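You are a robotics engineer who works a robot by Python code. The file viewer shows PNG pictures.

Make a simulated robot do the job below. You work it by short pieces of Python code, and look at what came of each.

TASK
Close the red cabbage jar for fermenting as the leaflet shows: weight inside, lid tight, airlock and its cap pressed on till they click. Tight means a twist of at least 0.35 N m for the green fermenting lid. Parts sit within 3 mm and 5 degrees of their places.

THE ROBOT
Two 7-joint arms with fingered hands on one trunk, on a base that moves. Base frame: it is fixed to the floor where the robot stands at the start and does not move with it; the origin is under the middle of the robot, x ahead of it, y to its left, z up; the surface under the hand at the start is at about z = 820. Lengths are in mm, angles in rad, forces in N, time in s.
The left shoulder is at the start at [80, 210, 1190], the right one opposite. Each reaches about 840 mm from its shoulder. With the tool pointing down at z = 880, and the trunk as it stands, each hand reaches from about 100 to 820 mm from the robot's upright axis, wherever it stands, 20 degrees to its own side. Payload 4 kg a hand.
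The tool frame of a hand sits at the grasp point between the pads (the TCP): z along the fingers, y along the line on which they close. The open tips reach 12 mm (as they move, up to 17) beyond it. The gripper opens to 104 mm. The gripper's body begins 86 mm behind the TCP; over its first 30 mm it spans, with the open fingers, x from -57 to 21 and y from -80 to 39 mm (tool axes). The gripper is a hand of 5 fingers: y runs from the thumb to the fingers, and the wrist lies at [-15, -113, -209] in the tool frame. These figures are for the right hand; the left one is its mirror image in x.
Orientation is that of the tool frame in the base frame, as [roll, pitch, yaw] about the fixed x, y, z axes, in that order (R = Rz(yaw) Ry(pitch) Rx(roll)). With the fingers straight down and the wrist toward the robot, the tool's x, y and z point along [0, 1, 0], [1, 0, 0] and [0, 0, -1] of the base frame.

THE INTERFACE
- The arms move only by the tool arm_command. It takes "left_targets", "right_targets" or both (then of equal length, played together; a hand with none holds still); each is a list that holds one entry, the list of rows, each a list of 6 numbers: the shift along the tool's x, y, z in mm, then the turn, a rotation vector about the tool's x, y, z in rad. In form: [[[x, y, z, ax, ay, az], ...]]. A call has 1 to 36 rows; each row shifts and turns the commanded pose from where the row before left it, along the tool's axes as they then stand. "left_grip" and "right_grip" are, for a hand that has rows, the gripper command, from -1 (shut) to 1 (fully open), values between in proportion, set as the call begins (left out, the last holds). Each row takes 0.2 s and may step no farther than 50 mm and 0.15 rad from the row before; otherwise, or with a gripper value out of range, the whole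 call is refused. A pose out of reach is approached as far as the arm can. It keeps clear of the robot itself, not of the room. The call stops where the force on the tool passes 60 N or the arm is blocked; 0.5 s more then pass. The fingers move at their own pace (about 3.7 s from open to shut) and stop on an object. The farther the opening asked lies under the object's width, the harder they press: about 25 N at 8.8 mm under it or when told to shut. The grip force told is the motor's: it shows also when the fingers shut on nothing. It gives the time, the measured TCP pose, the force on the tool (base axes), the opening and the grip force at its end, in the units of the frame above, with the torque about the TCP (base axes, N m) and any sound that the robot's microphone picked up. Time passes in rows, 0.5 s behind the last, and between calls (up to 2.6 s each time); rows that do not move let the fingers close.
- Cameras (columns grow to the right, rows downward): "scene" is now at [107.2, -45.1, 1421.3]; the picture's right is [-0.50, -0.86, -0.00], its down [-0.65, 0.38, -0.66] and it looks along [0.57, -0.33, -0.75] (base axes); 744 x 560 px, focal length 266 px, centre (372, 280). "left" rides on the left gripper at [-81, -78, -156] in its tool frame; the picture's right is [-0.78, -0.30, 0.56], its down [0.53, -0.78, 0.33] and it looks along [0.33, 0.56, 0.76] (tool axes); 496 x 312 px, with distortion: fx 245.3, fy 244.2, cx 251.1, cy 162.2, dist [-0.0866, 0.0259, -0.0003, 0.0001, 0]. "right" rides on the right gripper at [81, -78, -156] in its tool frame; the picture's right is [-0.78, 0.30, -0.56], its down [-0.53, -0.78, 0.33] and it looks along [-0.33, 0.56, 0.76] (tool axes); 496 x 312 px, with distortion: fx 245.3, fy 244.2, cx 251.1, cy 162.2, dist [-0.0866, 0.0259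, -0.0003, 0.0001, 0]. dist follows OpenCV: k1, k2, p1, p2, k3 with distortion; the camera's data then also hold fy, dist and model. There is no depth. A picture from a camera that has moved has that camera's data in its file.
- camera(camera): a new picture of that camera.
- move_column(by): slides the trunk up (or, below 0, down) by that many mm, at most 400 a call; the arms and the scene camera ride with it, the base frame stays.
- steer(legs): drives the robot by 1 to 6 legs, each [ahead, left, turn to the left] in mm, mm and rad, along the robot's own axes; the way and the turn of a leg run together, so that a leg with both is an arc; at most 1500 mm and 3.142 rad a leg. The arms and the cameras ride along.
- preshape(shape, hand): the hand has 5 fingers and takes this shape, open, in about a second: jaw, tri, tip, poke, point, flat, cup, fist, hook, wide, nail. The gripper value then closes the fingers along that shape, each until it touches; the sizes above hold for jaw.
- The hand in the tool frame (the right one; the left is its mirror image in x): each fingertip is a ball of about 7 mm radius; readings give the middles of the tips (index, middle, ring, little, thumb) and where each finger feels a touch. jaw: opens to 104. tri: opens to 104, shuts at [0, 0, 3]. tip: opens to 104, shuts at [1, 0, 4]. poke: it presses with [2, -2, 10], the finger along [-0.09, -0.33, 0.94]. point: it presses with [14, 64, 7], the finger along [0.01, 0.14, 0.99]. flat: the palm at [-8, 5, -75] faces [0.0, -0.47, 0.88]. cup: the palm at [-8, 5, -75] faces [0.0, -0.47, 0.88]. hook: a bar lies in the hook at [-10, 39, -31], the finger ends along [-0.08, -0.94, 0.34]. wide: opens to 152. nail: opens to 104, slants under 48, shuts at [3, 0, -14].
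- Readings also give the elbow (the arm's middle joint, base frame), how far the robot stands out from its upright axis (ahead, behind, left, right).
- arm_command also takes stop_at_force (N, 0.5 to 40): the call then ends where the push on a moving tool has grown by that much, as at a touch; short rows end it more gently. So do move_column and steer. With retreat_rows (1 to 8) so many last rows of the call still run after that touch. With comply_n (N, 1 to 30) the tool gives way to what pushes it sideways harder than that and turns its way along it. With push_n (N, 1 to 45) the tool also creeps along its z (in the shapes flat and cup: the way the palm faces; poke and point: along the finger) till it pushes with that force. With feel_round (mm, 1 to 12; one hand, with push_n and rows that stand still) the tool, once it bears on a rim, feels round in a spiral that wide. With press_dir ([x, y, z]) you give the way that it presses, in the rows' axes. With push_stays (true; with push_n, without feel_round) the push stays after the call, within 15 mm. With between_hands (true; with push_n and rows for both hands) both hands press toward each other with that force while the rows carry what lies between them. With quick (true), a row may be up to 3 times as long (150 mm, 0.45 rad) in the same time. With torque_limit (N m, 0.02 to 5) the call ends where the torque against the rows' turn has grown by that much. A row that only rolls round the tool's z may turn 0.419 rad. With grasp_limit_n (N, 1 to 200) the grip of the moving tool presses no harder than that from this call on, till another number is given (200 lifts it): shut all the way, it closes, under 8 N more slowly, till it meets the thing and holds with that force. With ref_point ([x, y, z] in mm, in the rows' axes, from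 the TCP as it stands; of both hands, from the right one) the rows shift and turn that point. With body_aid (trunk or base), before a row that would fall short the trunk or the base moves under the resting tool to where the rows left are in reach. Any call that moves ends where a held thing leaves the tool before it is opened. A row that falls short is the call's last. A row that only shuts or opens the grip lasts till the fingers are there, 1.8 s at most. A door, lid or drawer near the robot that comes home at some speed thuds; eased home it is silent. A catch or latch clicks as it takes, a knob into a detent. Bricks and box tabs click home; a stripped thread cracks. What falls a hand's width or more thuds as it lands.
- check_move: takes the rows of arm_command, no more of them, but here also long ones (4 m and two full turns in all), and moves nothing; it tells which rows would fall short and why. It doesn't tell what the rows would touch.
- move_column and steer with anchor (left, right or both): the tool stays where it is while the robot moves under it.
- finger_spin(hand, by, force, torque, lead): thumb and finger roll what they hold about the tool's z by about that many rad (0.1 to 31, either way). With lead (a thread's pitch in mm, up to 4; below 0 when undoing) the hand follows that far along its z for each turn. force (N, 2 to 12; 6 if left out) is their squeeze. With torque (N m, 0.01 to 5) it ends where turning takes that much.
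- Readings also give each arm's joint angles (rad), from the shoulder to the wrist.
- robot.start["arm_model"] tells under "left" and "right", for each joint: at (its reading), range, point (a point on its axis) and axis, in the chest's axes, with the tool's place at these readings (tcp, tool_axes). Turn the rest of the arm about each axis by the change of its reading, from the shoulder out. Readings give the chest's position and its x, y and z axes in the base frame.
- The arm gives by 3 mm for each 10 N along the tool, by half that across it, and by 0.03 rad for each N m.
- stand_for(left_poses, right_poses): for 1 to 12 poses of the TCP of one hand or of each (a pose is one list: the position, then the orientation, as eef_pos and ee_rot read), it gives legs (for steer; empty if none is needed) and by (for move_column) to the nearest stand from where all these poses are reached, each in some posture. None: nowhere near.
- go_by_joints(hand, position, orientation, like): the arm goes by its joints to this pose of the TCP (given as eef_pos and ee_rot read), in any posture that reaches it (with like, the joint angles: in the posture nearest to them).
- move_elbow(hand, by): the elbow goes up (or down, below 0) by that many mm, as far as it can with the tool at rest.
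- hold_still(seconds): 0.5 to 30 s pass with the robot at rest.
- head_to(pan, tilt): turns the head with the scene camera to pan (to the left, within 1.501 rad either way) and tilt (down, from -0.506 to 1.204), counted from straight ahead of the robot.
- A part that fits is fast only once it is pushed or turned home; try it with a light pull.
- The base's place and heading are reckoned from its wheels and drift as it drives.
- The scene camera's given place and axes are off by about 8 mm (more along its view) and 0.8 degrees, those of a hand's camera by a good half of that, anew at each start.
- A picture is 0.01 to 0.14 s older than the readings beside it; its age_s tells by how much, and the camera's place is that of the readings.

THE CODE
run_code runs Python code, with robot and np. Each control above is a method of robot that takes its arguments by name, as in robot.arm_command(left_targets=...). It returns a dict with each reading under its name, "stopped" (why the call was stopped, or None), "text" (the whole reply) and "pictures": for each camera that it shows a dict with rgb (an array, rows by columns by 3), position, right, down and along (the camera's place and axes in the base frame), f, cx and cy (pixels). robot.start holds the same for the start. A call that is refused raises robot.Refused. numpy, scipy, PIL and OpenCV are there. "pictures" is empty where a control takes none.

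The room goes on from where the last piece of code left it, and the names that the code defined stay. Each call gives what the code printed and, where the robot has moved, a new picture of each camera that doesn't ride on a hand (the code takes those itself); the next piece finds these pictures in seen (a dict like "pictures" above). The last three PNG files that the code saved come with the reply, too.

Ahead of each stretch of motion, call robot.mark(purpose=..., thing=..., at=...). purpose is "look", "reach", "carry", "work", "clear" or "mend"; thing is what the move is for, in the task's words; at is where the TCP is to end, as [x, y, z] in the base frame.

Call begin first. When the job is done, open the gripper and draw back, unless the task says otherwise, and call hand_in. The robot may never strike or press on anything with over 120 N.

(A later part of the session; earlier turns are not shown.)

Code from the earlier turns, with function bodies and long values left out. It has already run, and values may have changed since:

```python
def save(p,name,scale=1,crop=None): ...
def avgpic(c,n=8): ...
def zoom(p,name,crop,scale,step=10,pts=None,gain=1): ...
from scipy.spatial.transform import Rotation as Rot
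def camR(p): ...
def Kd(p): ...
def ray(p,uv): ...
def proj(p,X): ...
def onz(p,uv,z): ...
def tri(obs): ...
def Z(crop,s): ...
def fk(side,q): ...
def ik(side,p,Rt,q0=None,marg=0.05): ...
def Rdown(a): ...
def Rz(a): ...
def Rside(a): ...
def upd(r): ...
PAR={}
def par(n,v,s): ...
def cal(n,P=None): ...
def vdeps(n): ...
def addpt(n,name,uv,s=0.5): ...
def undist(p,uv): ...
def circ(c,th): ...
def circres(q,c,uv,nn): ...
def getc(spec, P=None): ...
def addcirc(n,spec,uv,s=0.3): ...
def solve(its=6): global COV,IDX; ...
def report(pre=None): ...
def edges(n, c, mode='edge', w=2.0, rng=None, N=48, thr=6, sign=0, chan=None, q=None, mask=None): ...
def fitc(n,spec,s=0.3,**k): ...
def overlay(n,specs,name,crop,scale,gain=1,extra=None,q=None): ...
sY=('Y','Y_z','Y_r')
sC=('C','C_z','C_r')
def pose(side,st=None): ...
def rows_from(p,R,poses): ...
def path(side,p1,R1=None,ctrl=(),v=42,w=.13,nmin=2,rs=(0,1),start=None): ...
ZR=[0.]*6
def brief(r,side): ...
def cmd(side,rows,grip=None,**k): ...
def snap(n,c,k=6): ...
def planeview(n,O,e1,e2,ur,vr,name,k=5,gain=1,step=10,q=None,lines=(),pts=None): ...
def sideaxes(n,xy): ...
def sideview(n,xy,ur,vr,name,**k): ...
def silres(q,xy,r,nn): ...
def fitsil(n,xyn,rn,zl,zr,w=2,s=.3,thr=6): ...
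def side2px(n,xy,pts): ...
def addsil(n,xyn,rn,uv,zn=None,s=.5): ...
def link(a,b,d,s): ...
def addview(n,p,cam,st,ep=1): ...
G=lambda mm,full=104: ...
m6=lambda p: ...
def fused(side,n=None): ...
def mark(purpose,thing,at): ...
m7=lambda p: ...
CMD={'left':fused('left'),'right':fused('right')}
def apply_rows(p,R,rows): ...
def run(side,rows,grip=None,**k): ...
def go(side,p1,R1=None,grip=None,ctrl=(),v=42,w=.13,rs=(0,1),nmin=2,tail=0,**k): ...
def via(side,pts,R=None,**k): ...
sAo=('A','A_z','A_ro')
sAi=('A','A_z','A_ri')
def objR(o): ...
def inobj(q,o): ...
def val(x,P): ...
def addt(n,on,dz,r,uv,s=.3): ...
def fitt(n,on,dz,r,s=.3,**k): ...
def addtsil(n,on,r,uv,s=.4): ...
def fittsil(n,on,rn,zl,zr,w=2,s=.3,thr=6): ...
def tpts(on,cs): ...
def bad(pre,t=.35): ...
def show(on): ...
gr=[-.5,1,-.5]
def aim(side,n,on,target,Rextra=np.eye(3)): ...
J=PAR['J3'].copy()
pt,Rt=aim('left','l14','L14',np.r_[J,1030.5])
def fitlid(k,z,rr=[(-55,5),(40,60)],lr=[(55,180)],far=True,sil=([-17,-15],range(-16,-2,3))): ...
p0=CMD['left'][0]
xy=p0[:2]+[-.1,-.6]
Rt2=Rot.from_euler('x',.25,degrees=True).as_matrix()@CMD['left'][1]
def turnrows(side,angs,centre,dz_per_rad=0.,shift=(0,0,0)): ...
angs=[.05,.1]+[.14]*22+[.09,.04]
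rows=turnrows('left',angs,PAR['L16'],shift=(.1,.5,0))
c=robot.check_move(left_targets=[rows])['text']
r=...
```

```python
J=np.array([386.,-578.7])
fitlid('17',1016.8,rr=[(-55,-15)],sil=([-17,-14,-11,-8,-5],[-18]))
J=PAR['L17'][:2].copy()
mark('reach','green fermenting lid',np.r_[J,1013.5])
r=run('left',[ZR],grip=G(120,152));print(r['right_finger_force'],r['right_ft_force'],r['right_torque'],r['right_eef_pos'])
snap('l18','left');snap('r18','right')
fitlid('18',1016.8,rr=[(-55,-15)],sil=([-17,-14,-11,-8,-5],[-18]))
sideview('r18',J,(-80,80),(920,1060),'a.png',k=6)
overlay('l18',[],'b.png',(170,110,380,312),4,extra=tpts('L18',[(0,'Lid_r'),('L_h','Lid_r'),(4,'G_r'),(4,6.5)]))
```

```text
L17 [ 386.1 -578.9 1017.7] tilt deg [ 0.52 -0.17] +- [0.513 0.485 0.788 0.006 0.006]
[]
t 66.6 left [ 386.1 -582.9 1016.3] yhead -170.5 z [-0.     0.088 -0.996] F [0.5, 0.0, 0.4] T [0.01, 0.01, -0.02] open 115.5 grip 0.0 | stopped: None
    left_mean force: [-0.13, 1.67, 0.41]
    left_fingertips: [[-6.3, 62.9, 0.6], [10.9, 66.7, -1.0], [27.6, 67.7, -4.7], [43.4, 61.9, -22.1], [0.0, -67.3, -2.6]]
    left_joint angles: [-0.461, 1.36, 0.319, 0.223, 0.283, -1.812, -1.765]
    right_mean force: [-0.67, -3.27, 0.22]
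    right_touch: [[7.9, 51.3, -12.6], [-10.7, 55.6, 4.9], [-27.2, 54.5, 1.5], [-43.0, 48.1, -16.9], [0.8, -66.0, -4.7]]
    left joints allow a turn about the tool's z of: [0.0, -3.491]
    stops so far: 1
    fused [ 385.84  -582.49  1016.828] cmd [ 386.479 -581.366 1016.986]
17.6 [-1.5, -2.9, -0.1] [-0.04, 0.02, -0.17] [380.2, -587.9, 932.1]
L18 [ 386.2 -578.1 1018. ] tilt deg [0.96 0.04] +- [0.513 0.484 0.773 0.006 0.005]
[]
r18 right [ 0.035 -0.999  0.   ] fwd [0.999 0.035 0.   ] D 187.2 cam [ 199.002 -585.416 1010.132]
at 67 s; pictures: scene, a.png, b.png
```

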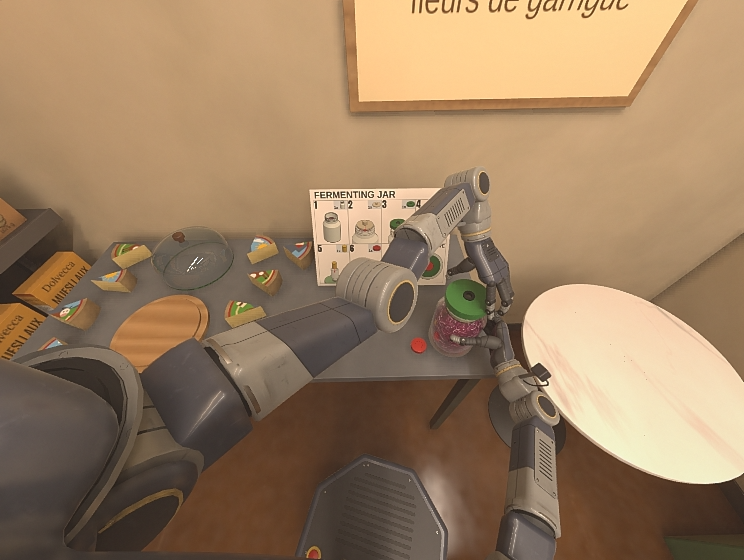

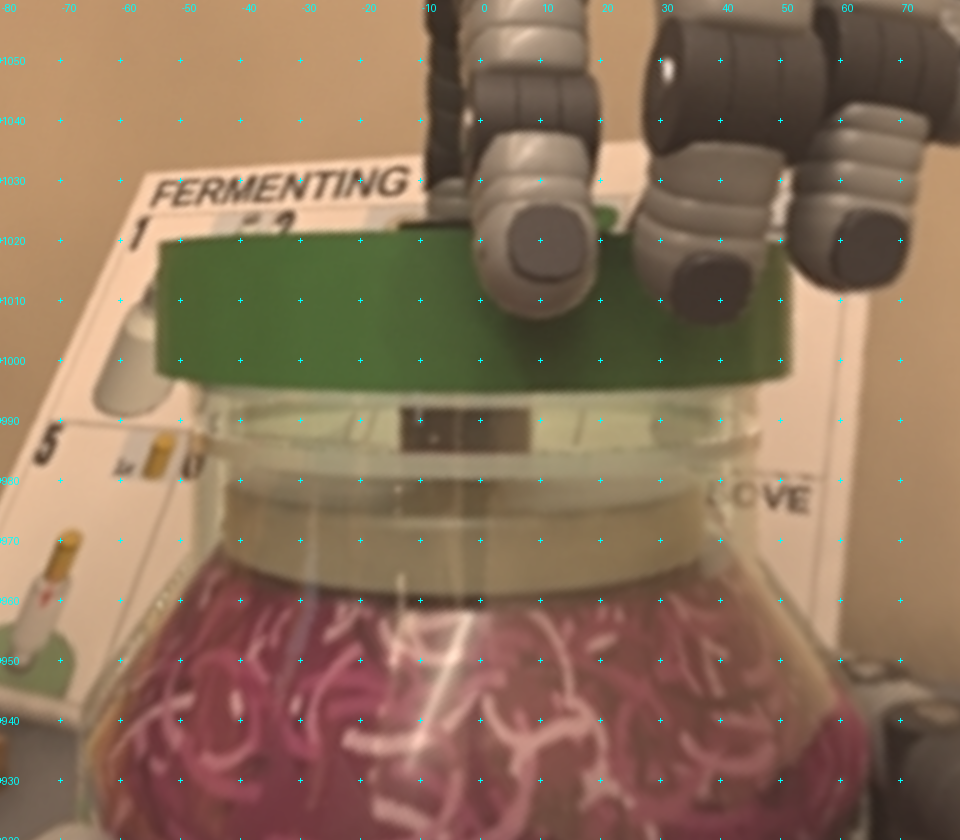

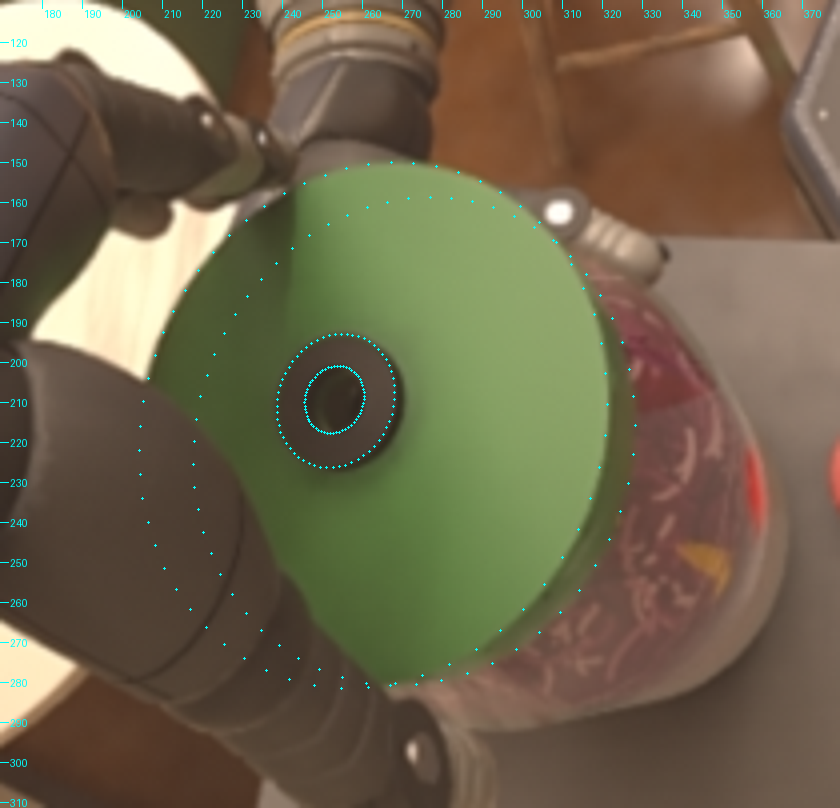

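```python
J=np.array([386.2,-577.7])
def windback(z,h1,grip):
    p0,R0=CMD['left'];h0=np.arctan2(R0[1,1],R0[0,1]);h0-=2*np.pi*(h0>1.5);tv=Rot.from_matrix(R0@Rdown(h0).T).as_rotvec();p1=np.r_[J,z];ps=[]
    for f,a in((.35,.04),(.7,.13),(1,.26)): ps.append((p0+(p1-p0)*f,Rot.from_rotvec(tv*(1-f)).as_matrix()@Rdown(h0+a)))
    rows=rows_from(p0,R0,ps);rest=np.radians(h1)-h0-.26;n=int(np.ceil(rest/.2));v=np.r_[np.ones(n-1),.65,.35]
    rows+=[[0,0,0,0,0,-float(x)] for x in v/v.sum()*rest]
    c=robot.check_move(left_targets=[rows])['text']
    if not c.startswith('every'): raise Exception(c)
    return run('left',rows,grip=grip)
CMD['left']=fused('left')
r=windback(1013.5,18,G(122,152));print(r['right_finger_force'],r['right_ft_force'],r['right_torque'],r['right_eef_pos'])
snap('l19','left');snap('r19','right')
fitlid('19',1017.5)
sideview('r19',J,(-80,80),(920,1060),'a.png',k=6)
```

```text
t 71.8 left [ 384.2 -578.2 1011.3] yhead 18.1 z [ 0.003 -0.005 -1.   ] F [-1.1, 0.2, 1.4] T [0.01, -0.02, -0.03] open 118.0 grip 0.1 | stopped: None
    left_fingertips: [[-5.8, 66.5, -0.4], [11.0, 68.6, -1.7], [28.1, 68.7, -5.3], [42.8, 65.6, -25.6], [0.8, -67.7, -3.9]]
    left_joint angles: [-1.009, 1.103, 0.506, 0.768, -1.124, -1.806, 1.532]
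    right_touch: [[5.5, 55.5, 2.3], [-10.8, 55.1, 4.0], [-27.4, 53.9, 1.6], [-43.8, 42.9, -27.0], [0.5, -65.3, -5.1]]
    left joints allow a turn about the tool's z of: [3.491, -0.524]
    stops so far: 1
    fused [ 384.734 -578.451 1010.992] cmd [ 385.76  -577.925 1012.748]
18.0 [0.5, -3.3, 0.5] [-0.17, 0.09, -0.15] [380.2, -588.0, 932.0]
L19 [ 386.  -577.7 1018.1] tilt deg [0.03 0.71] +- [0.519 0.495 0.741 0.002 0.004]
[(('l19', 'L19', 'L_h', 'Lid_r'), 0.42)]
r19 right [ 0.04  -0.999  0.   ] fwd [0.999 0.04  0.   ] D 187.7 cam [ 198.697 -585.292 1010.219]
at 72 s; pictures: scene, a.png
```

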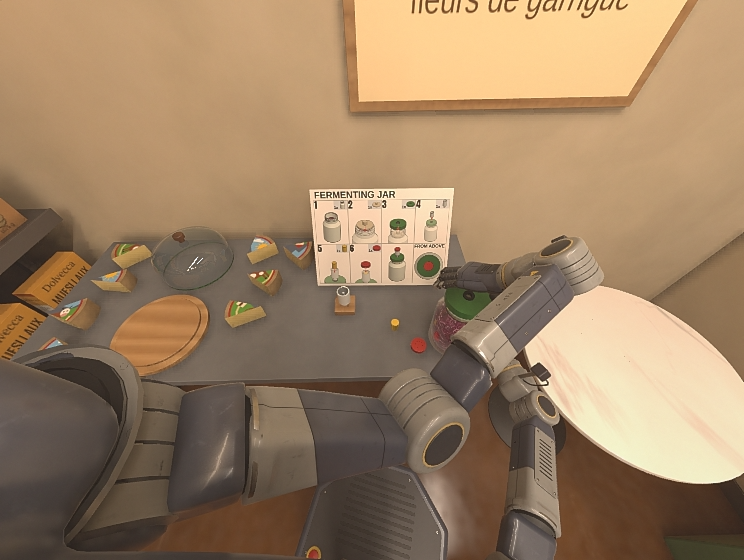

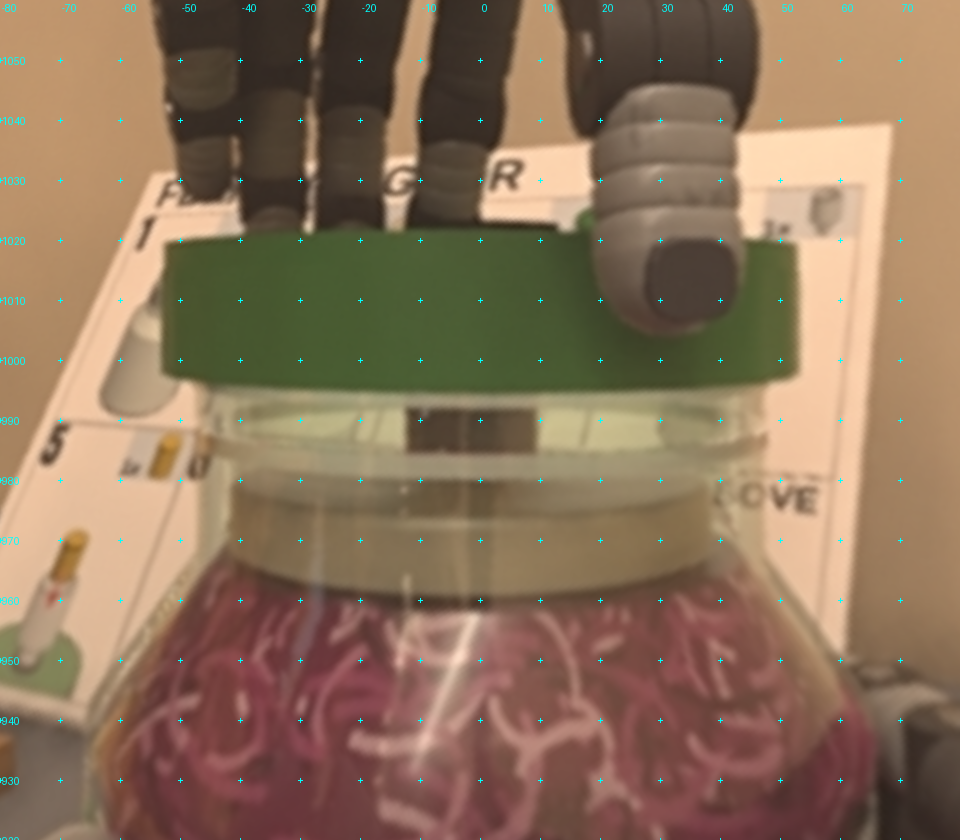

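```python
mark('work','green fermenting lid',np.r_[J,1010])
r=run('left',[ZR],grip=G(78,152),grasp_limit_n=25)
angs=[.04,.08]+[.1]*30+[.06,.03]
rows=turnrows('left',angs,J)
c=robot.check_move(left_targets=[rows])['text'];print(sum(angs),c)
if c.startswith('every') and r['left_finger_force']>15:
    r=run('left',rows,push_n=5,torque_limit=0.6)
    print(r['right_finger_force'],r['right_ft_force'],r['right_torque'],r['right_eef_pos'])
snap('l20','left');snap('r20','right')
sideview('r20',J,(-80,80),(920,1060),'a.png',k=6)
overlay('l20',[np.r_[J,1016,51]],'c.png',(170,110,380,312),4)
```

```text
t 73.2 left [ 385.8 -577.4 1012.6] yhead 18.2 z [ 0.001 -0.007 -1.   ] F [3.7, 1.2, 1.7] T [-0.05, 0.28, 0.05] open 92.9 grip 25.2 | stopped: None
    left_mean force: [2.47, 0.96, 0.74]
    left_fingertips: [[-6.0, 54.3, 3.2], [11.4, 55.2, 4.5], [27.9, 49.4, 1.4], [42.1, 44.8, -13.5], [0.4, -56.4, 1.0]]
    left_touch: [[-7.3, 50.0, -6.0], [11.4, 49.9, 3.5], [24.4, 44.1, 1.9], -, [-0.7, -49.3, -6.0]]
    left_joint angles: [-1.007, 1.103, 0.508, 0.773, -1.122, -1.808, 1.527]
    right_mean force: [-0.96, -3.75, 0.25]
    right_touch: [[6.6, 55.3, 1.1], [-11.0, 55.1, 3.7], [-26.9, 54.7, 2.1], [-42.5, 40.6, -27.1], [2.5, -66.8, -6.3]]
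    left joints allow a turn about the tool's z of: [3.491, -0.524]
    stops so far: 1
    fused [ 386.66  -578.031 1011.578] cmd [ 386.03  -577.957 1012.397]
3.21 every row is in reach
left fingertips at the last pose, as now bent (base frame): [[332.0, -586.0, 1009.0], [335.0, -603.0, 1008.0], [345.0, -618.0, 1011.0], [352.0, -630.0, 1025.0], [441.0, -565.0, 1010.0]]
t 80.3 left [ 385.2 -578.6 1009.6] yhead -166.0 z [ 0.006  0.005 -1.   ] F [0.9, 1.7, 5.2] T [0.03, -0.17, 0.08] open 97.6 grip 24.5 | stopped: None
    left_fingertips: [[-6.4, 53.3, 3.2], [11.6, 53.3, 3.9], [28.1, 47.2, 0.5], [42.0, 46.2, -15.0], [-0.8, -59.1, 1.3]]
    left_touch: [[-6.5, 48.8, -1.3], [11.6, 48.6, 3.9], [24.5, 43.1, -0.6], -, [-1.0, -51.4, -5.9]]
    left_joint angles: [-0.48, 1.171, 0.255, 0.571, 0.407, -1.855, -1.695]
    right_touch: [[7.2, 54.3, 2.5], [-9.6, 54.8, 4.0], [-26.9, 53.8, 2.2], [-43.6, 41.2, -27.8], [2.8, -66.4, -6.8]]
    left joints allow a turn about the tool's z of: [0.349, -3.665]
    stops so far: 1
    fused [ 384.198 -578.081 1009.894] cmd [ 384.198 -578.081 1009.894]
17.6 [-1.4, -5.0, 0.5] [-0.1, 0.12, -0.11] [380.2, -588.1, 931.7]
r20 right [ 0.039 -0.999  0.   ] fwd [0.999 0.039 0.   ] D 187.1 cam [ 199.271 -585.009 1009.036]
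at 80 s; pictures: scene, a.png, c.png
```

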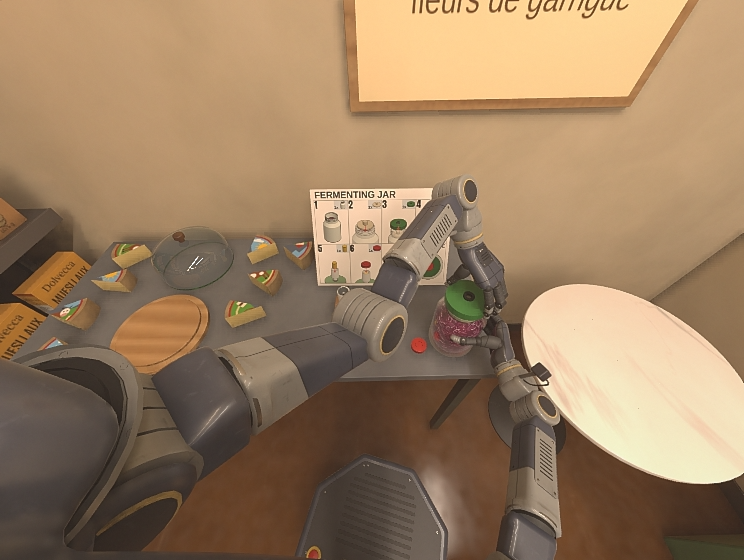

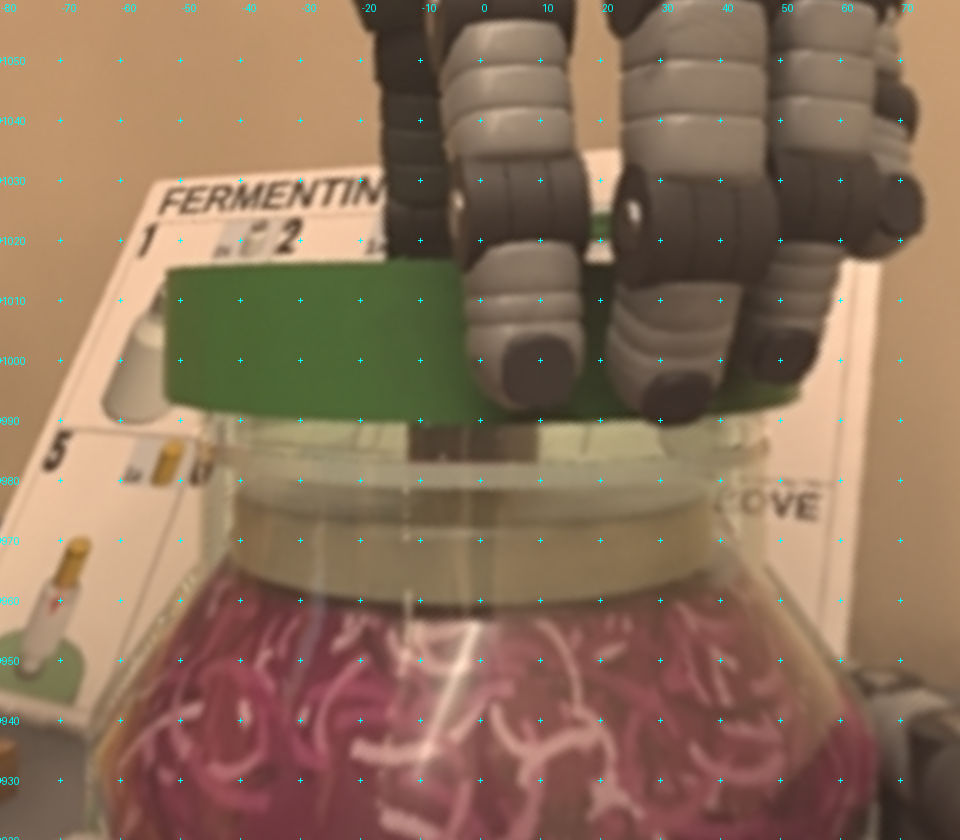

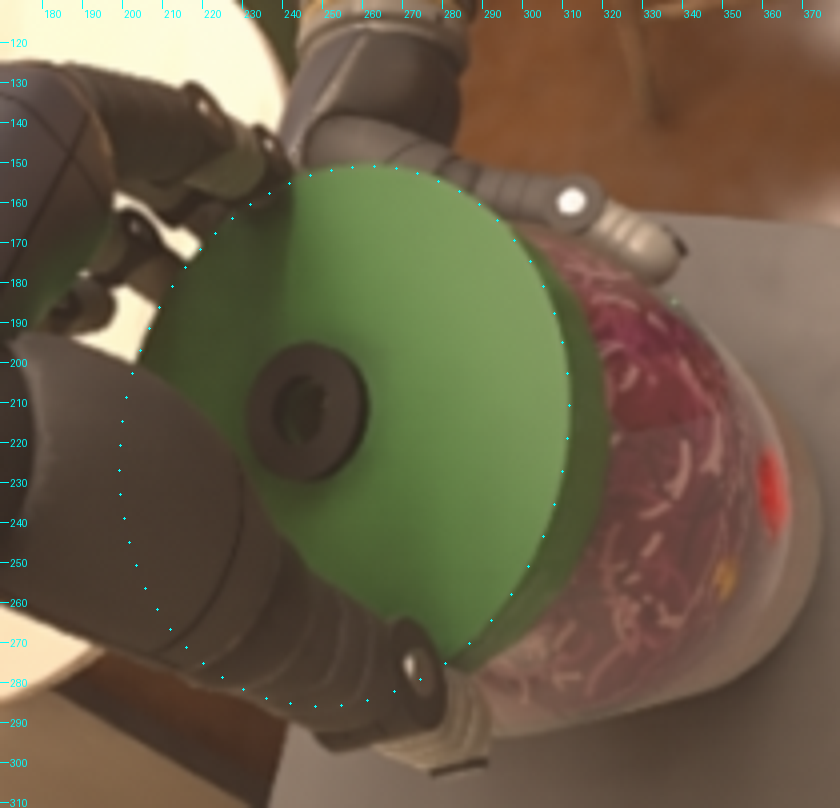

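```python
mark('reach','green fermenting lid',np.r_[J,1011])
r=run('left',[ZR],grip=G(120,152))
r=windback(1011.,18,None)
mark('work','green fermenting lid',np.r_[J,1008])
r=run('left',[ZR],grip=G(78,152),grasp_limit_n=25)
snap('r21','right')
angs=[.04,.08]+[.095]*32+[.05,.02]
rows=turnrows('left',angs,J)
c=robot.check_move(left_targets=[rows])['text'];print(sum(angs),c)
if c.startswith('every') and r['left_finger_force']>15 and np.linalg.norm(r['left_ft_force'])<10:
    r=run('left',rows,push_n=5,torque_limit=0.55)
    print(r['right_finger_force'],r['right_ft_force'],r['right_torque'],r['right_eef_pos'])
snap('l22','left');snap('r22','right')
sideview('r21',J,(-80,80),(900,1040),'a.png',k=6)
sideview('r22',J,(-80,80),(900,1040),'b.png',k=6)
```

```text
t 82.5 left [ 385.  -578.7 1009.9] yhead -165.9 z [ 0.006  0.009 -1.   ] F [-0.4, 0.7, -0.9] T [0.01, 0.0, 0.01] open 121.5 grip 0.1 | stopped: None
    left_mean force: [0.18, 0.72, -0.35]
    left_fingertips: [[-5.7, 66.3, -2.0], [11.5, 67.0, -0.9], [28.0, 67.3, -4.0], [42.7, 63.1, -22.9], [0.2, -66.8, -3.2]]
    left_joint angles: [-0.482, 1.171, 0.253, 0.572, 0.405, -1.859, -1.689]
    right_mean force: [-0.9, -3.3, 0.06]
    right_touch: [[6.6, 55.2, 2.3], [-9.8, 55.3, 4.2], [-27.2, 53.7, 2.1], [-43.7, 40.4, -26.7], [1.7, -66.1, -5.3]]
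    left joints allow a turn about the tool's z of: [0.349, -3.665]
    stops so far: 1
    fused [ 384.501 -578.511 1009.966] cmd [ 384.289 -578.21  1009.916]
t 86.9 left [ 388.8 -577.9 1007.9] yhead 17.9 z [-0.004 -0.003 -1.   ] F [0.6, -0.5, 0.1] T [-0.02, -0.01, -0.03] open 121.8 grip 0.0 | stopped: None
    left_fingertips: [[-5.7, 66.3, -2.0], [11.5, 67.0, -0.9], [28.0, 67.3, -4.0], [42.9, 64.6, -25.6], [0.2, -66.8, -3.2]]
    left_joint angles: [-0.977, 1.084, 0.429, 0.773, -1.049, -1.826, 1.539]
    right_touch: [[7.0, 55.0, 2.7], [-9.8, 55.0, 4.7], [-27.1, 54.3, 2.0], [-42.9, 41.8, -27.2], [1.2, -65.4, -4.7]]
    left joints allow a turn about the tool's z of: [3.491, -0.524]
    stops so far: 1
    fused [ 388.457 -577.751 1008.158] cmd [ 386.877 -577.715 1010.147]
t 88.2 left [ 387.9 -578.3 1011.7] yhead 17.8 z [-0.002 -0.006 -1.   ] F [0.1, -0.3, 3.6] T [-0.08, 0.02, 0.02] open 96.4 grip 25.0 | stopped: None
    left_mean force: [-0.54, -0.32, 1.21]
    left_fingertips: [[-5.9, 57.6, 3.3], [11.6, 54.6, 3.8], [27.4, 49.9, -0.1], [43.2, 48.4, -14.6], [0.0, -56.3, 2.5]]
    left_touch: [[-5.8, 49.6, -5.0], [9.7, 50.2, 4.3], -, -, [0.0, -50.4, -5.6]]
    left_joint angles: [-0.979, 1.084, 0.426, 0.778, -1.049, -1.827, 1.536]
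    right_mean force: [-0.19, -3.2, -0.05]
    right_touch: [[7.2, 55.1, 2.9], [-10.6, 55.0, 4.5], [-27.1, 53.7, 2.4], [-43.2, 42.0, -26.1], [2.5, -65.4, -5.2]]
    left joints allow a turn about the tool's z of: [3.491, -0.524]
    stops so far: 1
    fused [ 387.803 -577.746 1010.606] cmd [ 387.155 -577.725 1010.285]
3.23 every row is in reach
left fingertips at the last pose, as now bent (base frame): [[329.0, -586.0, 1005.0], [336.0, -603.0, 1004.0], [343.0, -617.0, 1009.0], [347.0, -632.0, 1024.0], [441.0, -566.0, 1007.0]]
t 95.1 left [ 386.9 -578.1 1007.9] yhead -140.9 z [ 0.005  0.008 -1.   ] F [-0.2, 2.8, 1.4] T [0.05, -0.06, 0.29] open 96.1 grip 24.8 | stopped: stopped in row 31 (left hand): the torque grew by the amount asked; the commanded pose is now the measured one
    left_fingertips: [[-5.9, 56.3, 4.1], [10.7, 54.3, 4.0], [27.7, 47.7, 0.7], [43.2, 48.4, -14.6], [2.0, -56.8, 1.8]]
    left_touch: [[-5.4, 49.8, -5.0], [9.5, 50.6, 3.8], [24.7, 44.4, 0.4], -, [-0.7, -50.1, -5.2]]
    left_joint angles: [-0.517, 0.979, 0.269, 0.941, 0.414, -1.763, -1.285]
    right_touch: [[6.5, 51.4, -10.8], [-10.2, 54.8, 5.3], [-26.9, 54.0, 1.7], [-42.8, 45.3, -19.4], [0.7, -65.5, -7.4]]
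    left joints allow a turn about the tool's z of: [0.698, -3.316]
    stops so far: 1
    stopped in row 31 (left hand): the torque grew by the amount asked; the commanded pose is now the measured one
    fused [ 386.361 -578.898 1008.693] cmd [ 386.361 -578.898 1008.693]
18.4 [-0.7, -1.8, 0.0] [-0.03, -0.01, -0.06] [379.7, -588.3, 932.3]
r21 right [ 0.039 -0.999  0.   ] fwd [0.999 0.039 0.   ] D 188.4 cam [ 197.969 -585.133 1008.224]
r22 right [ 0.035 -0.999  0.   ] fwd [0.999 0.035 0.   ] D 188.4 cam [ 197.89  -584.301 1010.102]
at 95 s; pictures: scene, a.png, b.png
```

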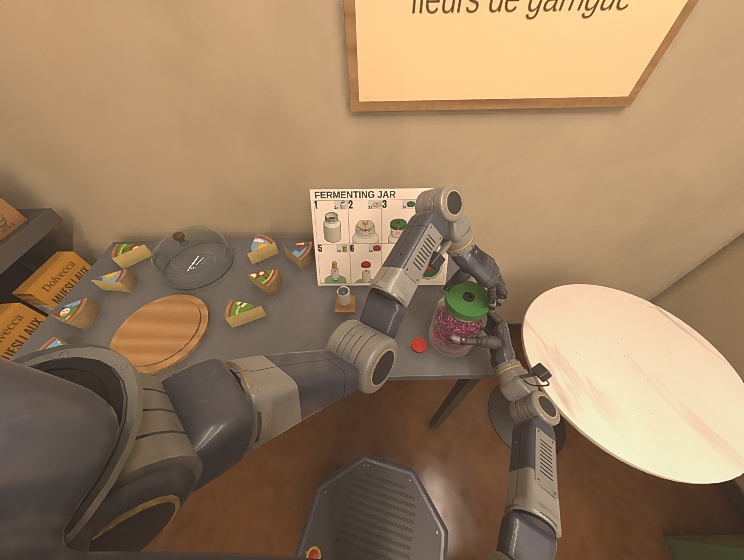

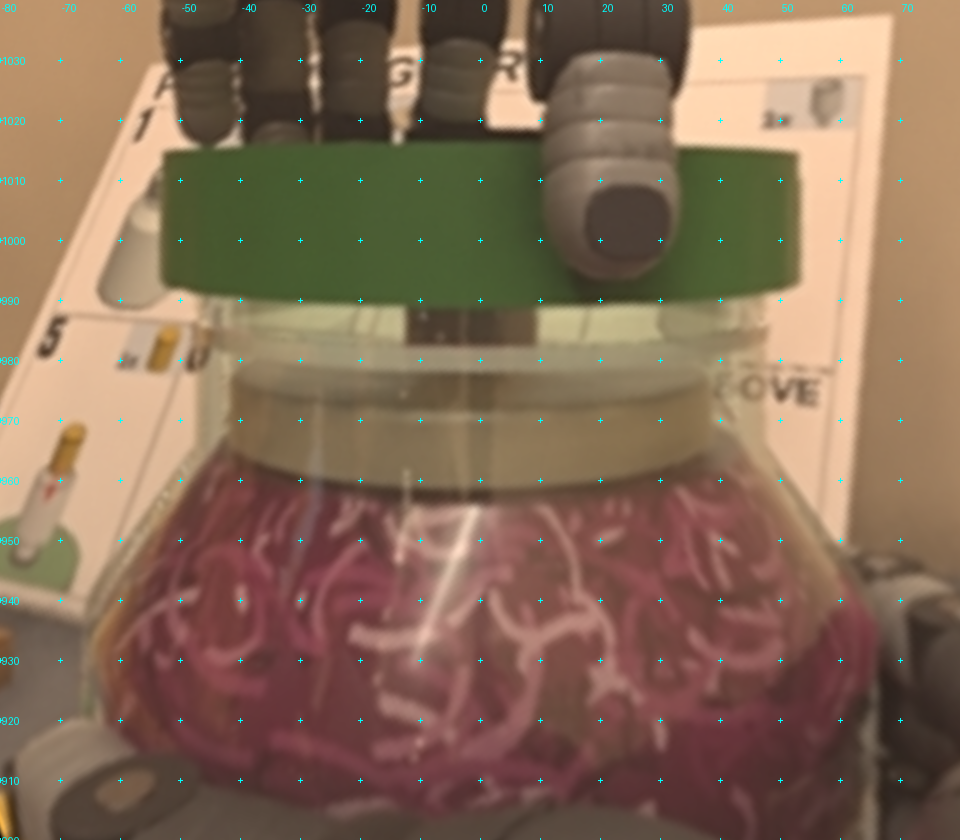

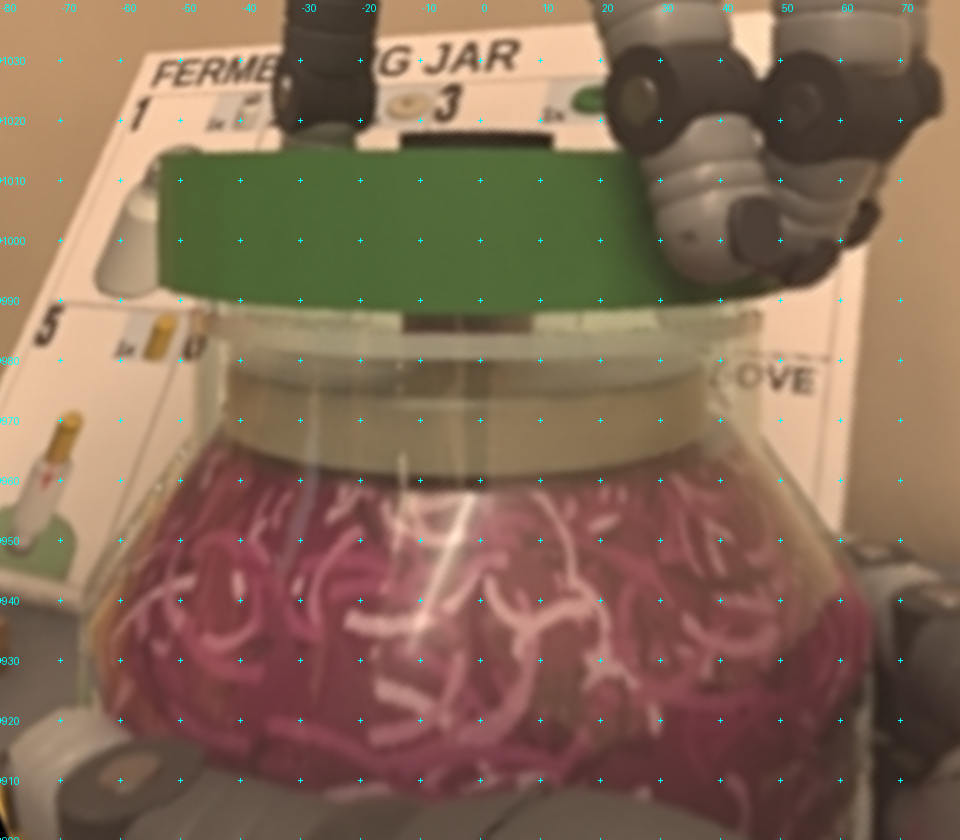

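```python
r=run('left',turnrows('left',[.008]*4,J)+[ZR]*2,torque_limit=0.5)
print(r['right_finger_force'],r['right_ft_force'],r['right_torque'],r['right_eef_pos'])
snap('l23','left');snap('r23','right')
sideview('r23',J,(-80,80),(900,1040),'b.png',k=6)
```

```text
t 97.3 left [ 387.3 -578.6 1007.8] yhead -142.4 z [ 0.001  0.003 -1.   ] F [0.3, 0.6, 1.2] T [0.05, -0.1, 0.61] open 101.0 grip 25.0 | stopped: None
    left_mean force: [0.18, 1.72, 2.1]
    left_fingertips: [[-4.8, 56.7, 3.2], [10.7, 54.3, 4.0], [28.4, 47.0, 1.4], [43.2, 48.4, -14.6], [-1.6, -57.0, 1.5]]
    left_touch: [[-6.0, 50.1, -5.1], [9.6, 50.3, 4.1], [26.2, 43.9, 0.3], -, [-1.4, -50.7, -4.9]]
    left_joint angles: [-0.511, 0.988, 0.265, 0.922, 0.422, -1.766, -1.311]
    right_mean force: [-0.66, -1.33, -0.04]
    right_touch: [[7.6, 54.4, 2.1], [-10.8, 55.2, 4.2], [-27.3, 53.7, 1.9], [-43.2, 47.2, -18.8], [1.9, -65.1, -8.2]]
    left joints allow a turn about the tool's z of: [0.698, -3.316]
    stops so far: 1
    fused [ 386.612 -578.019 1007.969] cmd [ 386.409 -578.637 1008.476]
18.3 [-1.1, 0.1, 0.4] [-0.04, 0.02, -0.02] [379.8, -588.2, 932.2]
r23 right [ 0.036 -0.999  0.   ] fwd [0.999 0.036 0.   ] D 188.3 cam [ 197.984 -584.402 1010.213]
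at 97 s; pictures: scene, b.png
```

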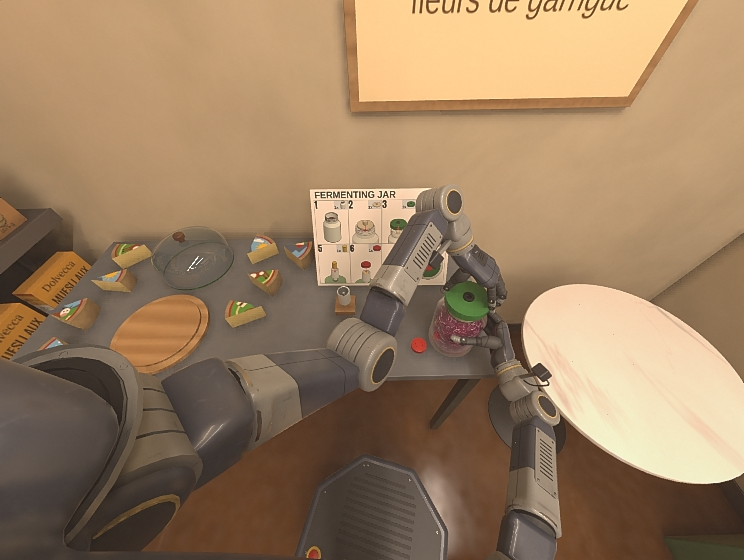

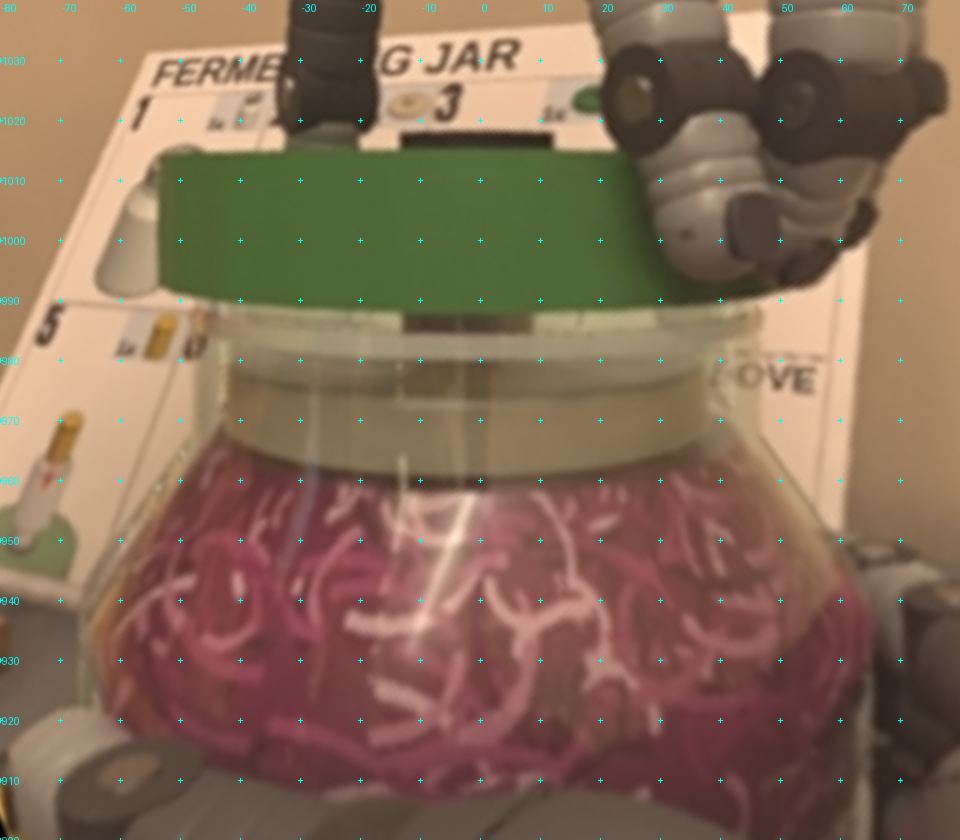

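```python
A=PAR['A'].copy();Ra=Rdown(np.radians(-58));p0=CMD['left'][0]
mark('clear','green fermenting lid',p0+[0,0,40])
r=run('left',[[0,0,0,0,0,-.012],ZR,ZR,ZR,ZR],grip=G(118,152))
if r['left_opening']>110:
    mark('reach','airlock',np.r_[A,876])
    r=go('left',np.r_[A,938],Ra,ctrl=[p0+[0,0,130],p0+[60,60,110],np.r_[A,1050]+[-25,0,0]],v=40,rs=(.12,.92))
    snap('l24','left');snap('r24','right');snap('s24','scene')
    overlay('l24',[sAo,sAi,sY,sC],'b.png',(150,60,496,312),3.4)
    sideview('r2',A,(-45,45),(815,915),'a.png',k=7)
    sideview('r24',J,(-80,80),(930,1040),'c.png',k=6)
```

```text
t 98.8 left [ 387.  -578.  1007.6] yhead -142.9 z [-0.001  0.002 -1.   ] F [0.3, -0.5, 0.9] T [0.0, 0.0, 0.01] open 119.3 grip 0.0 | stopped: None
    left_mean force: [-0.05, 0.31, 0.15]
    left_fingertips: [[-5.2, 66.0, -0.4], [10.6, 66.3, 0.2], [28.3, 66.2, -3.4], [41.0, 60.7, -22.4], [0.4, -66.6, -2.0]]
    left_joint angles: [-0.508, 0.993, 0.264, 0.908, 0.424, -1.768, -1.319]
    right_mean force: [-0.77, -0.39, 0.12]
    right_touch: [[7.0, 54.6, 1.9], [-10.4, 54.5, 4.0], [-27.6, 53.5, 2.0], [-43.0, 47.1, -18.1], [1.3, -65.1, -7.9]]
    left joints allow a turn about the tool's z of: [0.698, -3.316]
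    stops so far: 1
    fused [ 386.1   -579.138 1007.906] cmd [ 386.317 -578.788 1008.305]
t 103.2 left [ 615.1 -351.5  938. ] yhead -58.9 z [-0.003 -0.004 -1.   ] F [-0.6, 0.1, -0.2] T [-0.04, 0.03, 0.0] open 119.3 grip 0.1 | stopped: None
    left_fingertips: [[-5.2, 66.0, -0.4], [10.6, 66.3, 0.2], [28.3, 66.2, -3.4], [43.1, 64.9, -23.7], [0.4, -66.6, -2.0]]
    left_joint angles: [-0.274, 0.466, 0.611, 1.59, 0.127, -1.457, -0.649]
    right_touch: [[7.4, 54.0, 1.9], [-10.4, 55.5, 4.7], [-27.0, 53.6, 2.3], [-43.1, 46.8, -18.5], [0.8, -65.1, -7.9]]
    left joints allow a turn about the tool's z of: [2.618, -3.316]
    stops so far: 1
    fused [ 614.512 -351.467  938.286] cmd [ 613.889 -349.455  938.086]
r2 right [ 0.485 -0.874  0.   ] fwd [0.874 0.485 0.   ] D 576.0 cam [ 109.959 -628.062 1008.111]
r24 right [ 0.035 -0.999  0.   ] fwd [0.999 0.035 0.   ] D 188.7 cam [ 197.586 -584.304 1008.71 ]
at 103 s; pictures: scene, b.png, a.png, c.png
```

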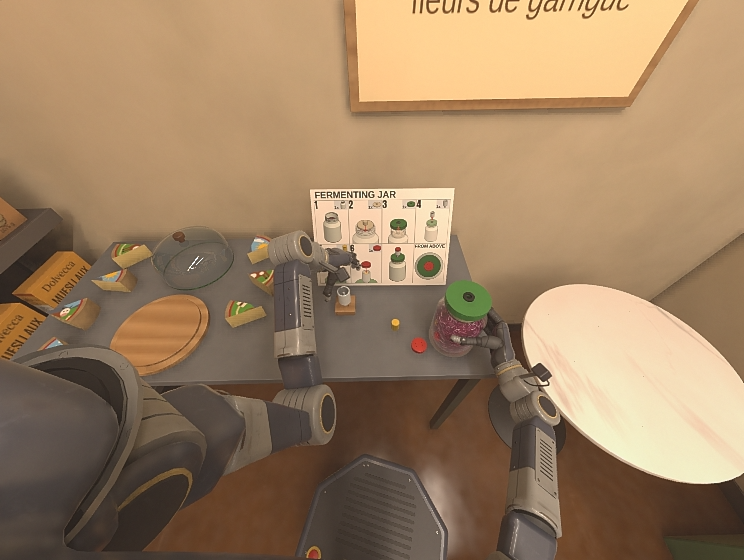

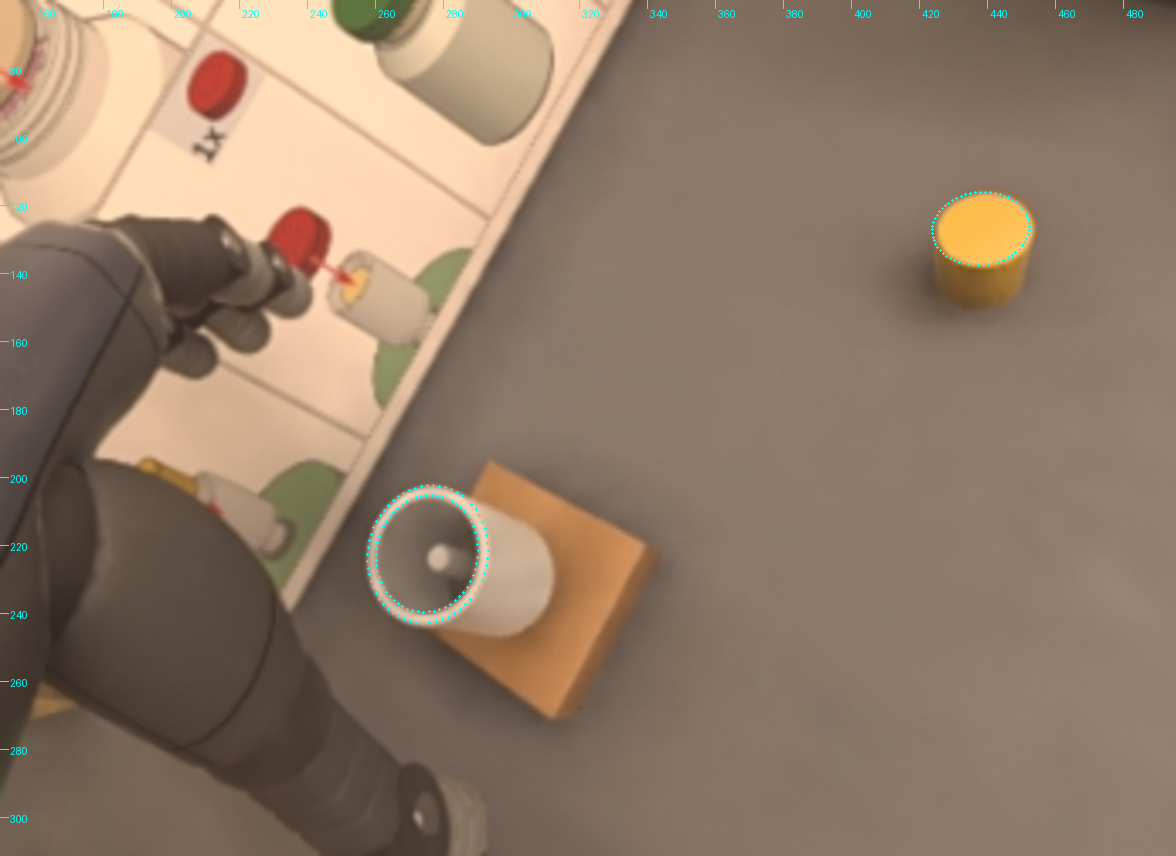

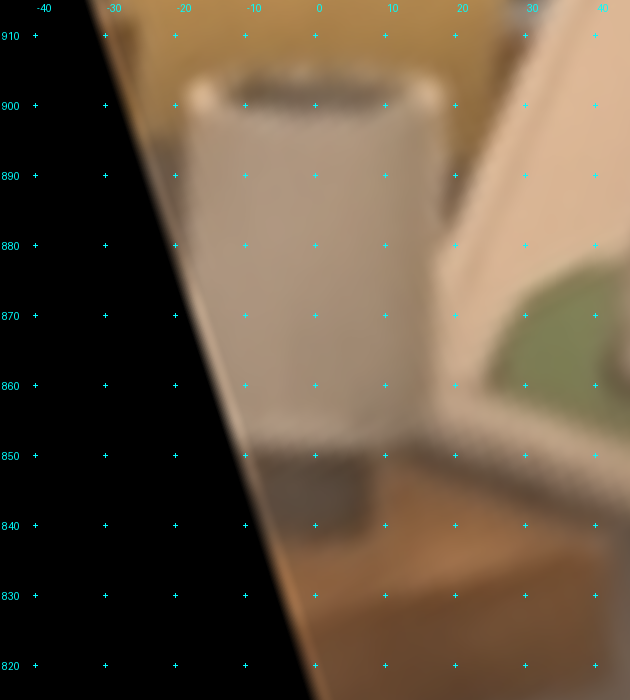

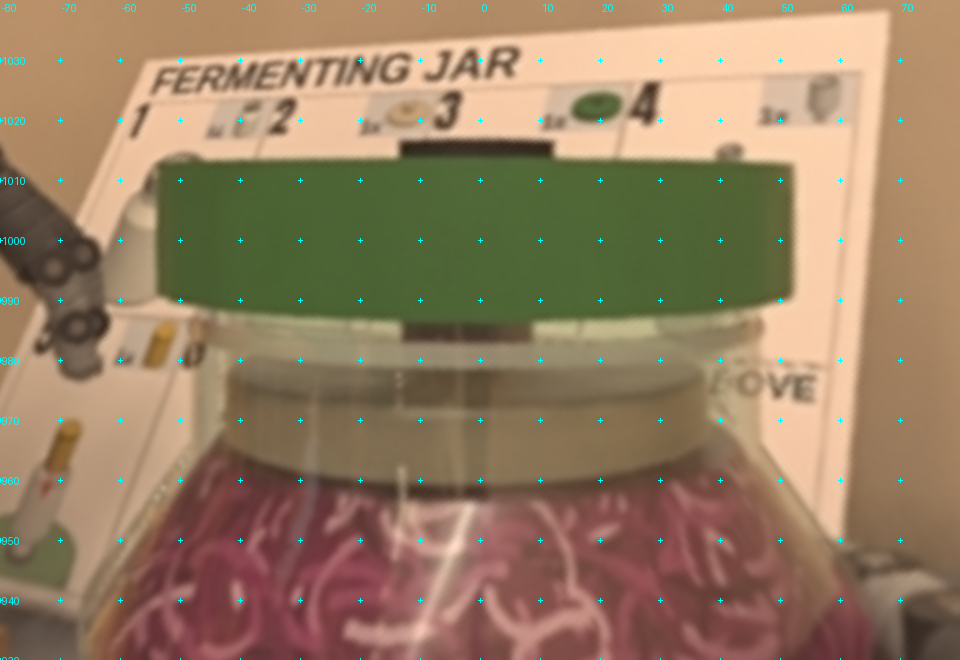

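```python
par('A_zb',[853],3);par('T_z',[893],8);par('T_r',[3.3],1)
fitc('l24',sAo,w=2,sign=1,rng=[(70,290)]);fitc('l24',sAi,w=2,sign=-1);fitc('l24',sY,w=2,sign=1);fitc('l24',('Y','tab','Y_r'),w=2,rng=[(-60,60)],chan=[1,0,-1],sign=1);fitc('l24',('A','A_zb','A_ro'),w=3,rng=[(-60,60)])
print(tri([(cal('l24'),Z((150,60),3.4)(440,558)),(cal('l12'),Z((0,0),2.4)(830,196))]))
solve(4);report(('tab','A','Y'));bad('24')
A=PAR['A'].copy()
r=upd(robot.preshape(shape='tri',hand='left'))
r=go('left',np.r_[A,877],Ra,v=12,grip=G(54))
snap('l25','left');overlay('l25',[sAo,sAi,('A','A_zb','A_ro')],'b.png',(170,120,350,290),5)
```

```text
(array([ 611.531, -347.852,  897.055]), [0.2, 0.2])
tab [819.5] +- [0.7]
A [613.9, -348.5] +- [0.5, 0.4]
A_z [900.9] +- [0.8]
A_rm [16.8] +- [0.1]
Y [483.4, -450.7] +- [0.5, 0.4]
Y_z [849.7] +- [0.7]
Y_r [10.9] +- [0.1]
A_ro [18.1] +- [0.1]
A_ri [15.3] +- [0.1]
A_zb [855.7] +- [1.0]
[]
t 106.2 left [ 616.9 -351.1  878. ] yhead -58.5 z [ 0.002 -0.005 -1.   ] F [-0.2, 0.1, -1.1] T [0.06, 0.04, 0.01] open 52.9 grip 0.1 | stopped: None
    left_fingertips: [[-7.5, 33.7, 3.8], [8.6, 33.9, 3.6], [24.6, -6.9, -54.9], [36.9, -8.2, -62.9], [0.3, -34.8, 2.4]]
    left_joint angles: [-0.281, 0.375, 0.621, 1.475, 0.182, -1.26, -0.679]
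    right_touch: [[7.6, 53.7, 2.1], [-9.3, 55.1, 3.8], [-27.1, 53.7, 2.2], [-44.3, 47.3, -17.9], [1.5, -65.4, -7.6]]
    left joints allow a turn about the tool's z of: [2.094, -2.967]
    stops so far: 1
    fused [ 616.843 -350.832  876.219] cmd [ 614.78  -349.213  876.766]
at 106 s; pictures: scene, b.png
```

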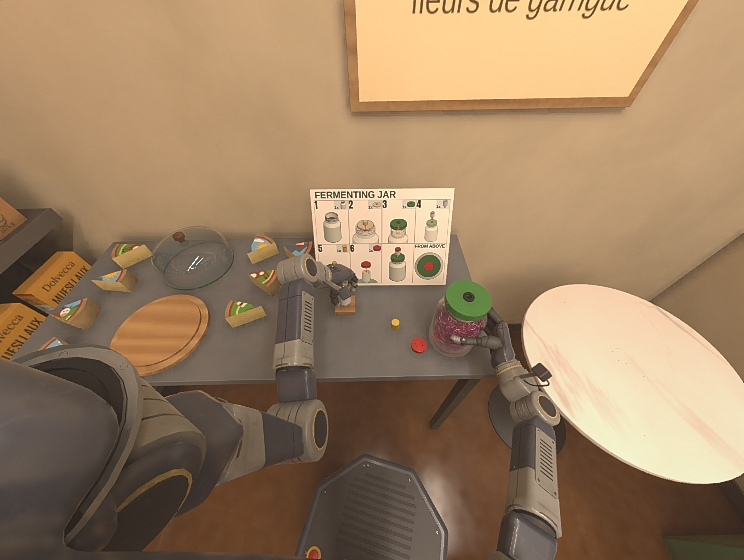

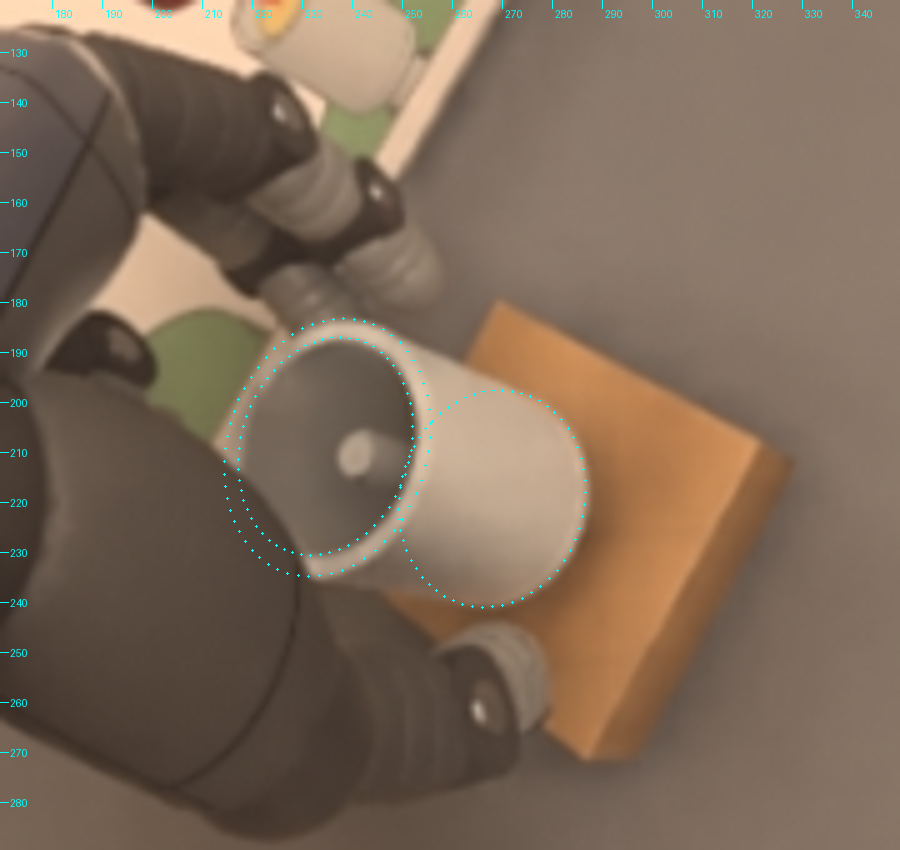

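```python
CMD['left']=fused('left')
rows=rows_from(*CMD['left'],[(np.r_[A,876.5],Ra)])+[ZR]*6
r=run('left',rows,grip=-1,grasp_limit_n=25)
snap('l26','left');overlay('l26',[sAo,sAi,('A','A_zb','A_ro')],'b.png',(170,120,350,290),5)
```

```text
t 108.1 left [ 614.1 -347.7  876.5] yhead -57.9 z [-0.001  0.008 -1.   ] F [-0.1, 0.2, -0.4] T [-0.01, -0.02, 0.01] open 26.8 grip 17.0 | stopped: None
    left_mean force: [0.35, -0.04, -0.02]
    left_fingertips: [[-7.3, 20.8, 4.0], [10.0, 19.4, 2.7], [25.1, -6.7, -61.4], [35.7, -8.4, -67.2], [1.0, -23.2, 3.1]]
    left_touch: [[-6.5, 16.1, 3.8], [8.0, 16.5, 2.7], -, -, [-0.7, -18.4, 2.7]]
    left_joint angles: [-0.288, 0.367, 0.618, 1.489, 0.169, -1.269, -0.66]
    right_mean force: [-1.03, -1.66, 0.0]
    right_touch: [[6.6, 54.3, 1.9], [-9.5, 55.0, 3.8], [-26.8, 54.3, 1.7], [-42.1, 47.1, -17.5], [1.6, -65.1, -8.1]]
    left joints allow a turn about the tool's z of: [2.094, -3.142]
    stops so far: 1
    fused [ 613.729 -347.623  876.891] cmd [ 613.846 -348.251  876.617]
at 108 s; pictures: scene, b.png
```

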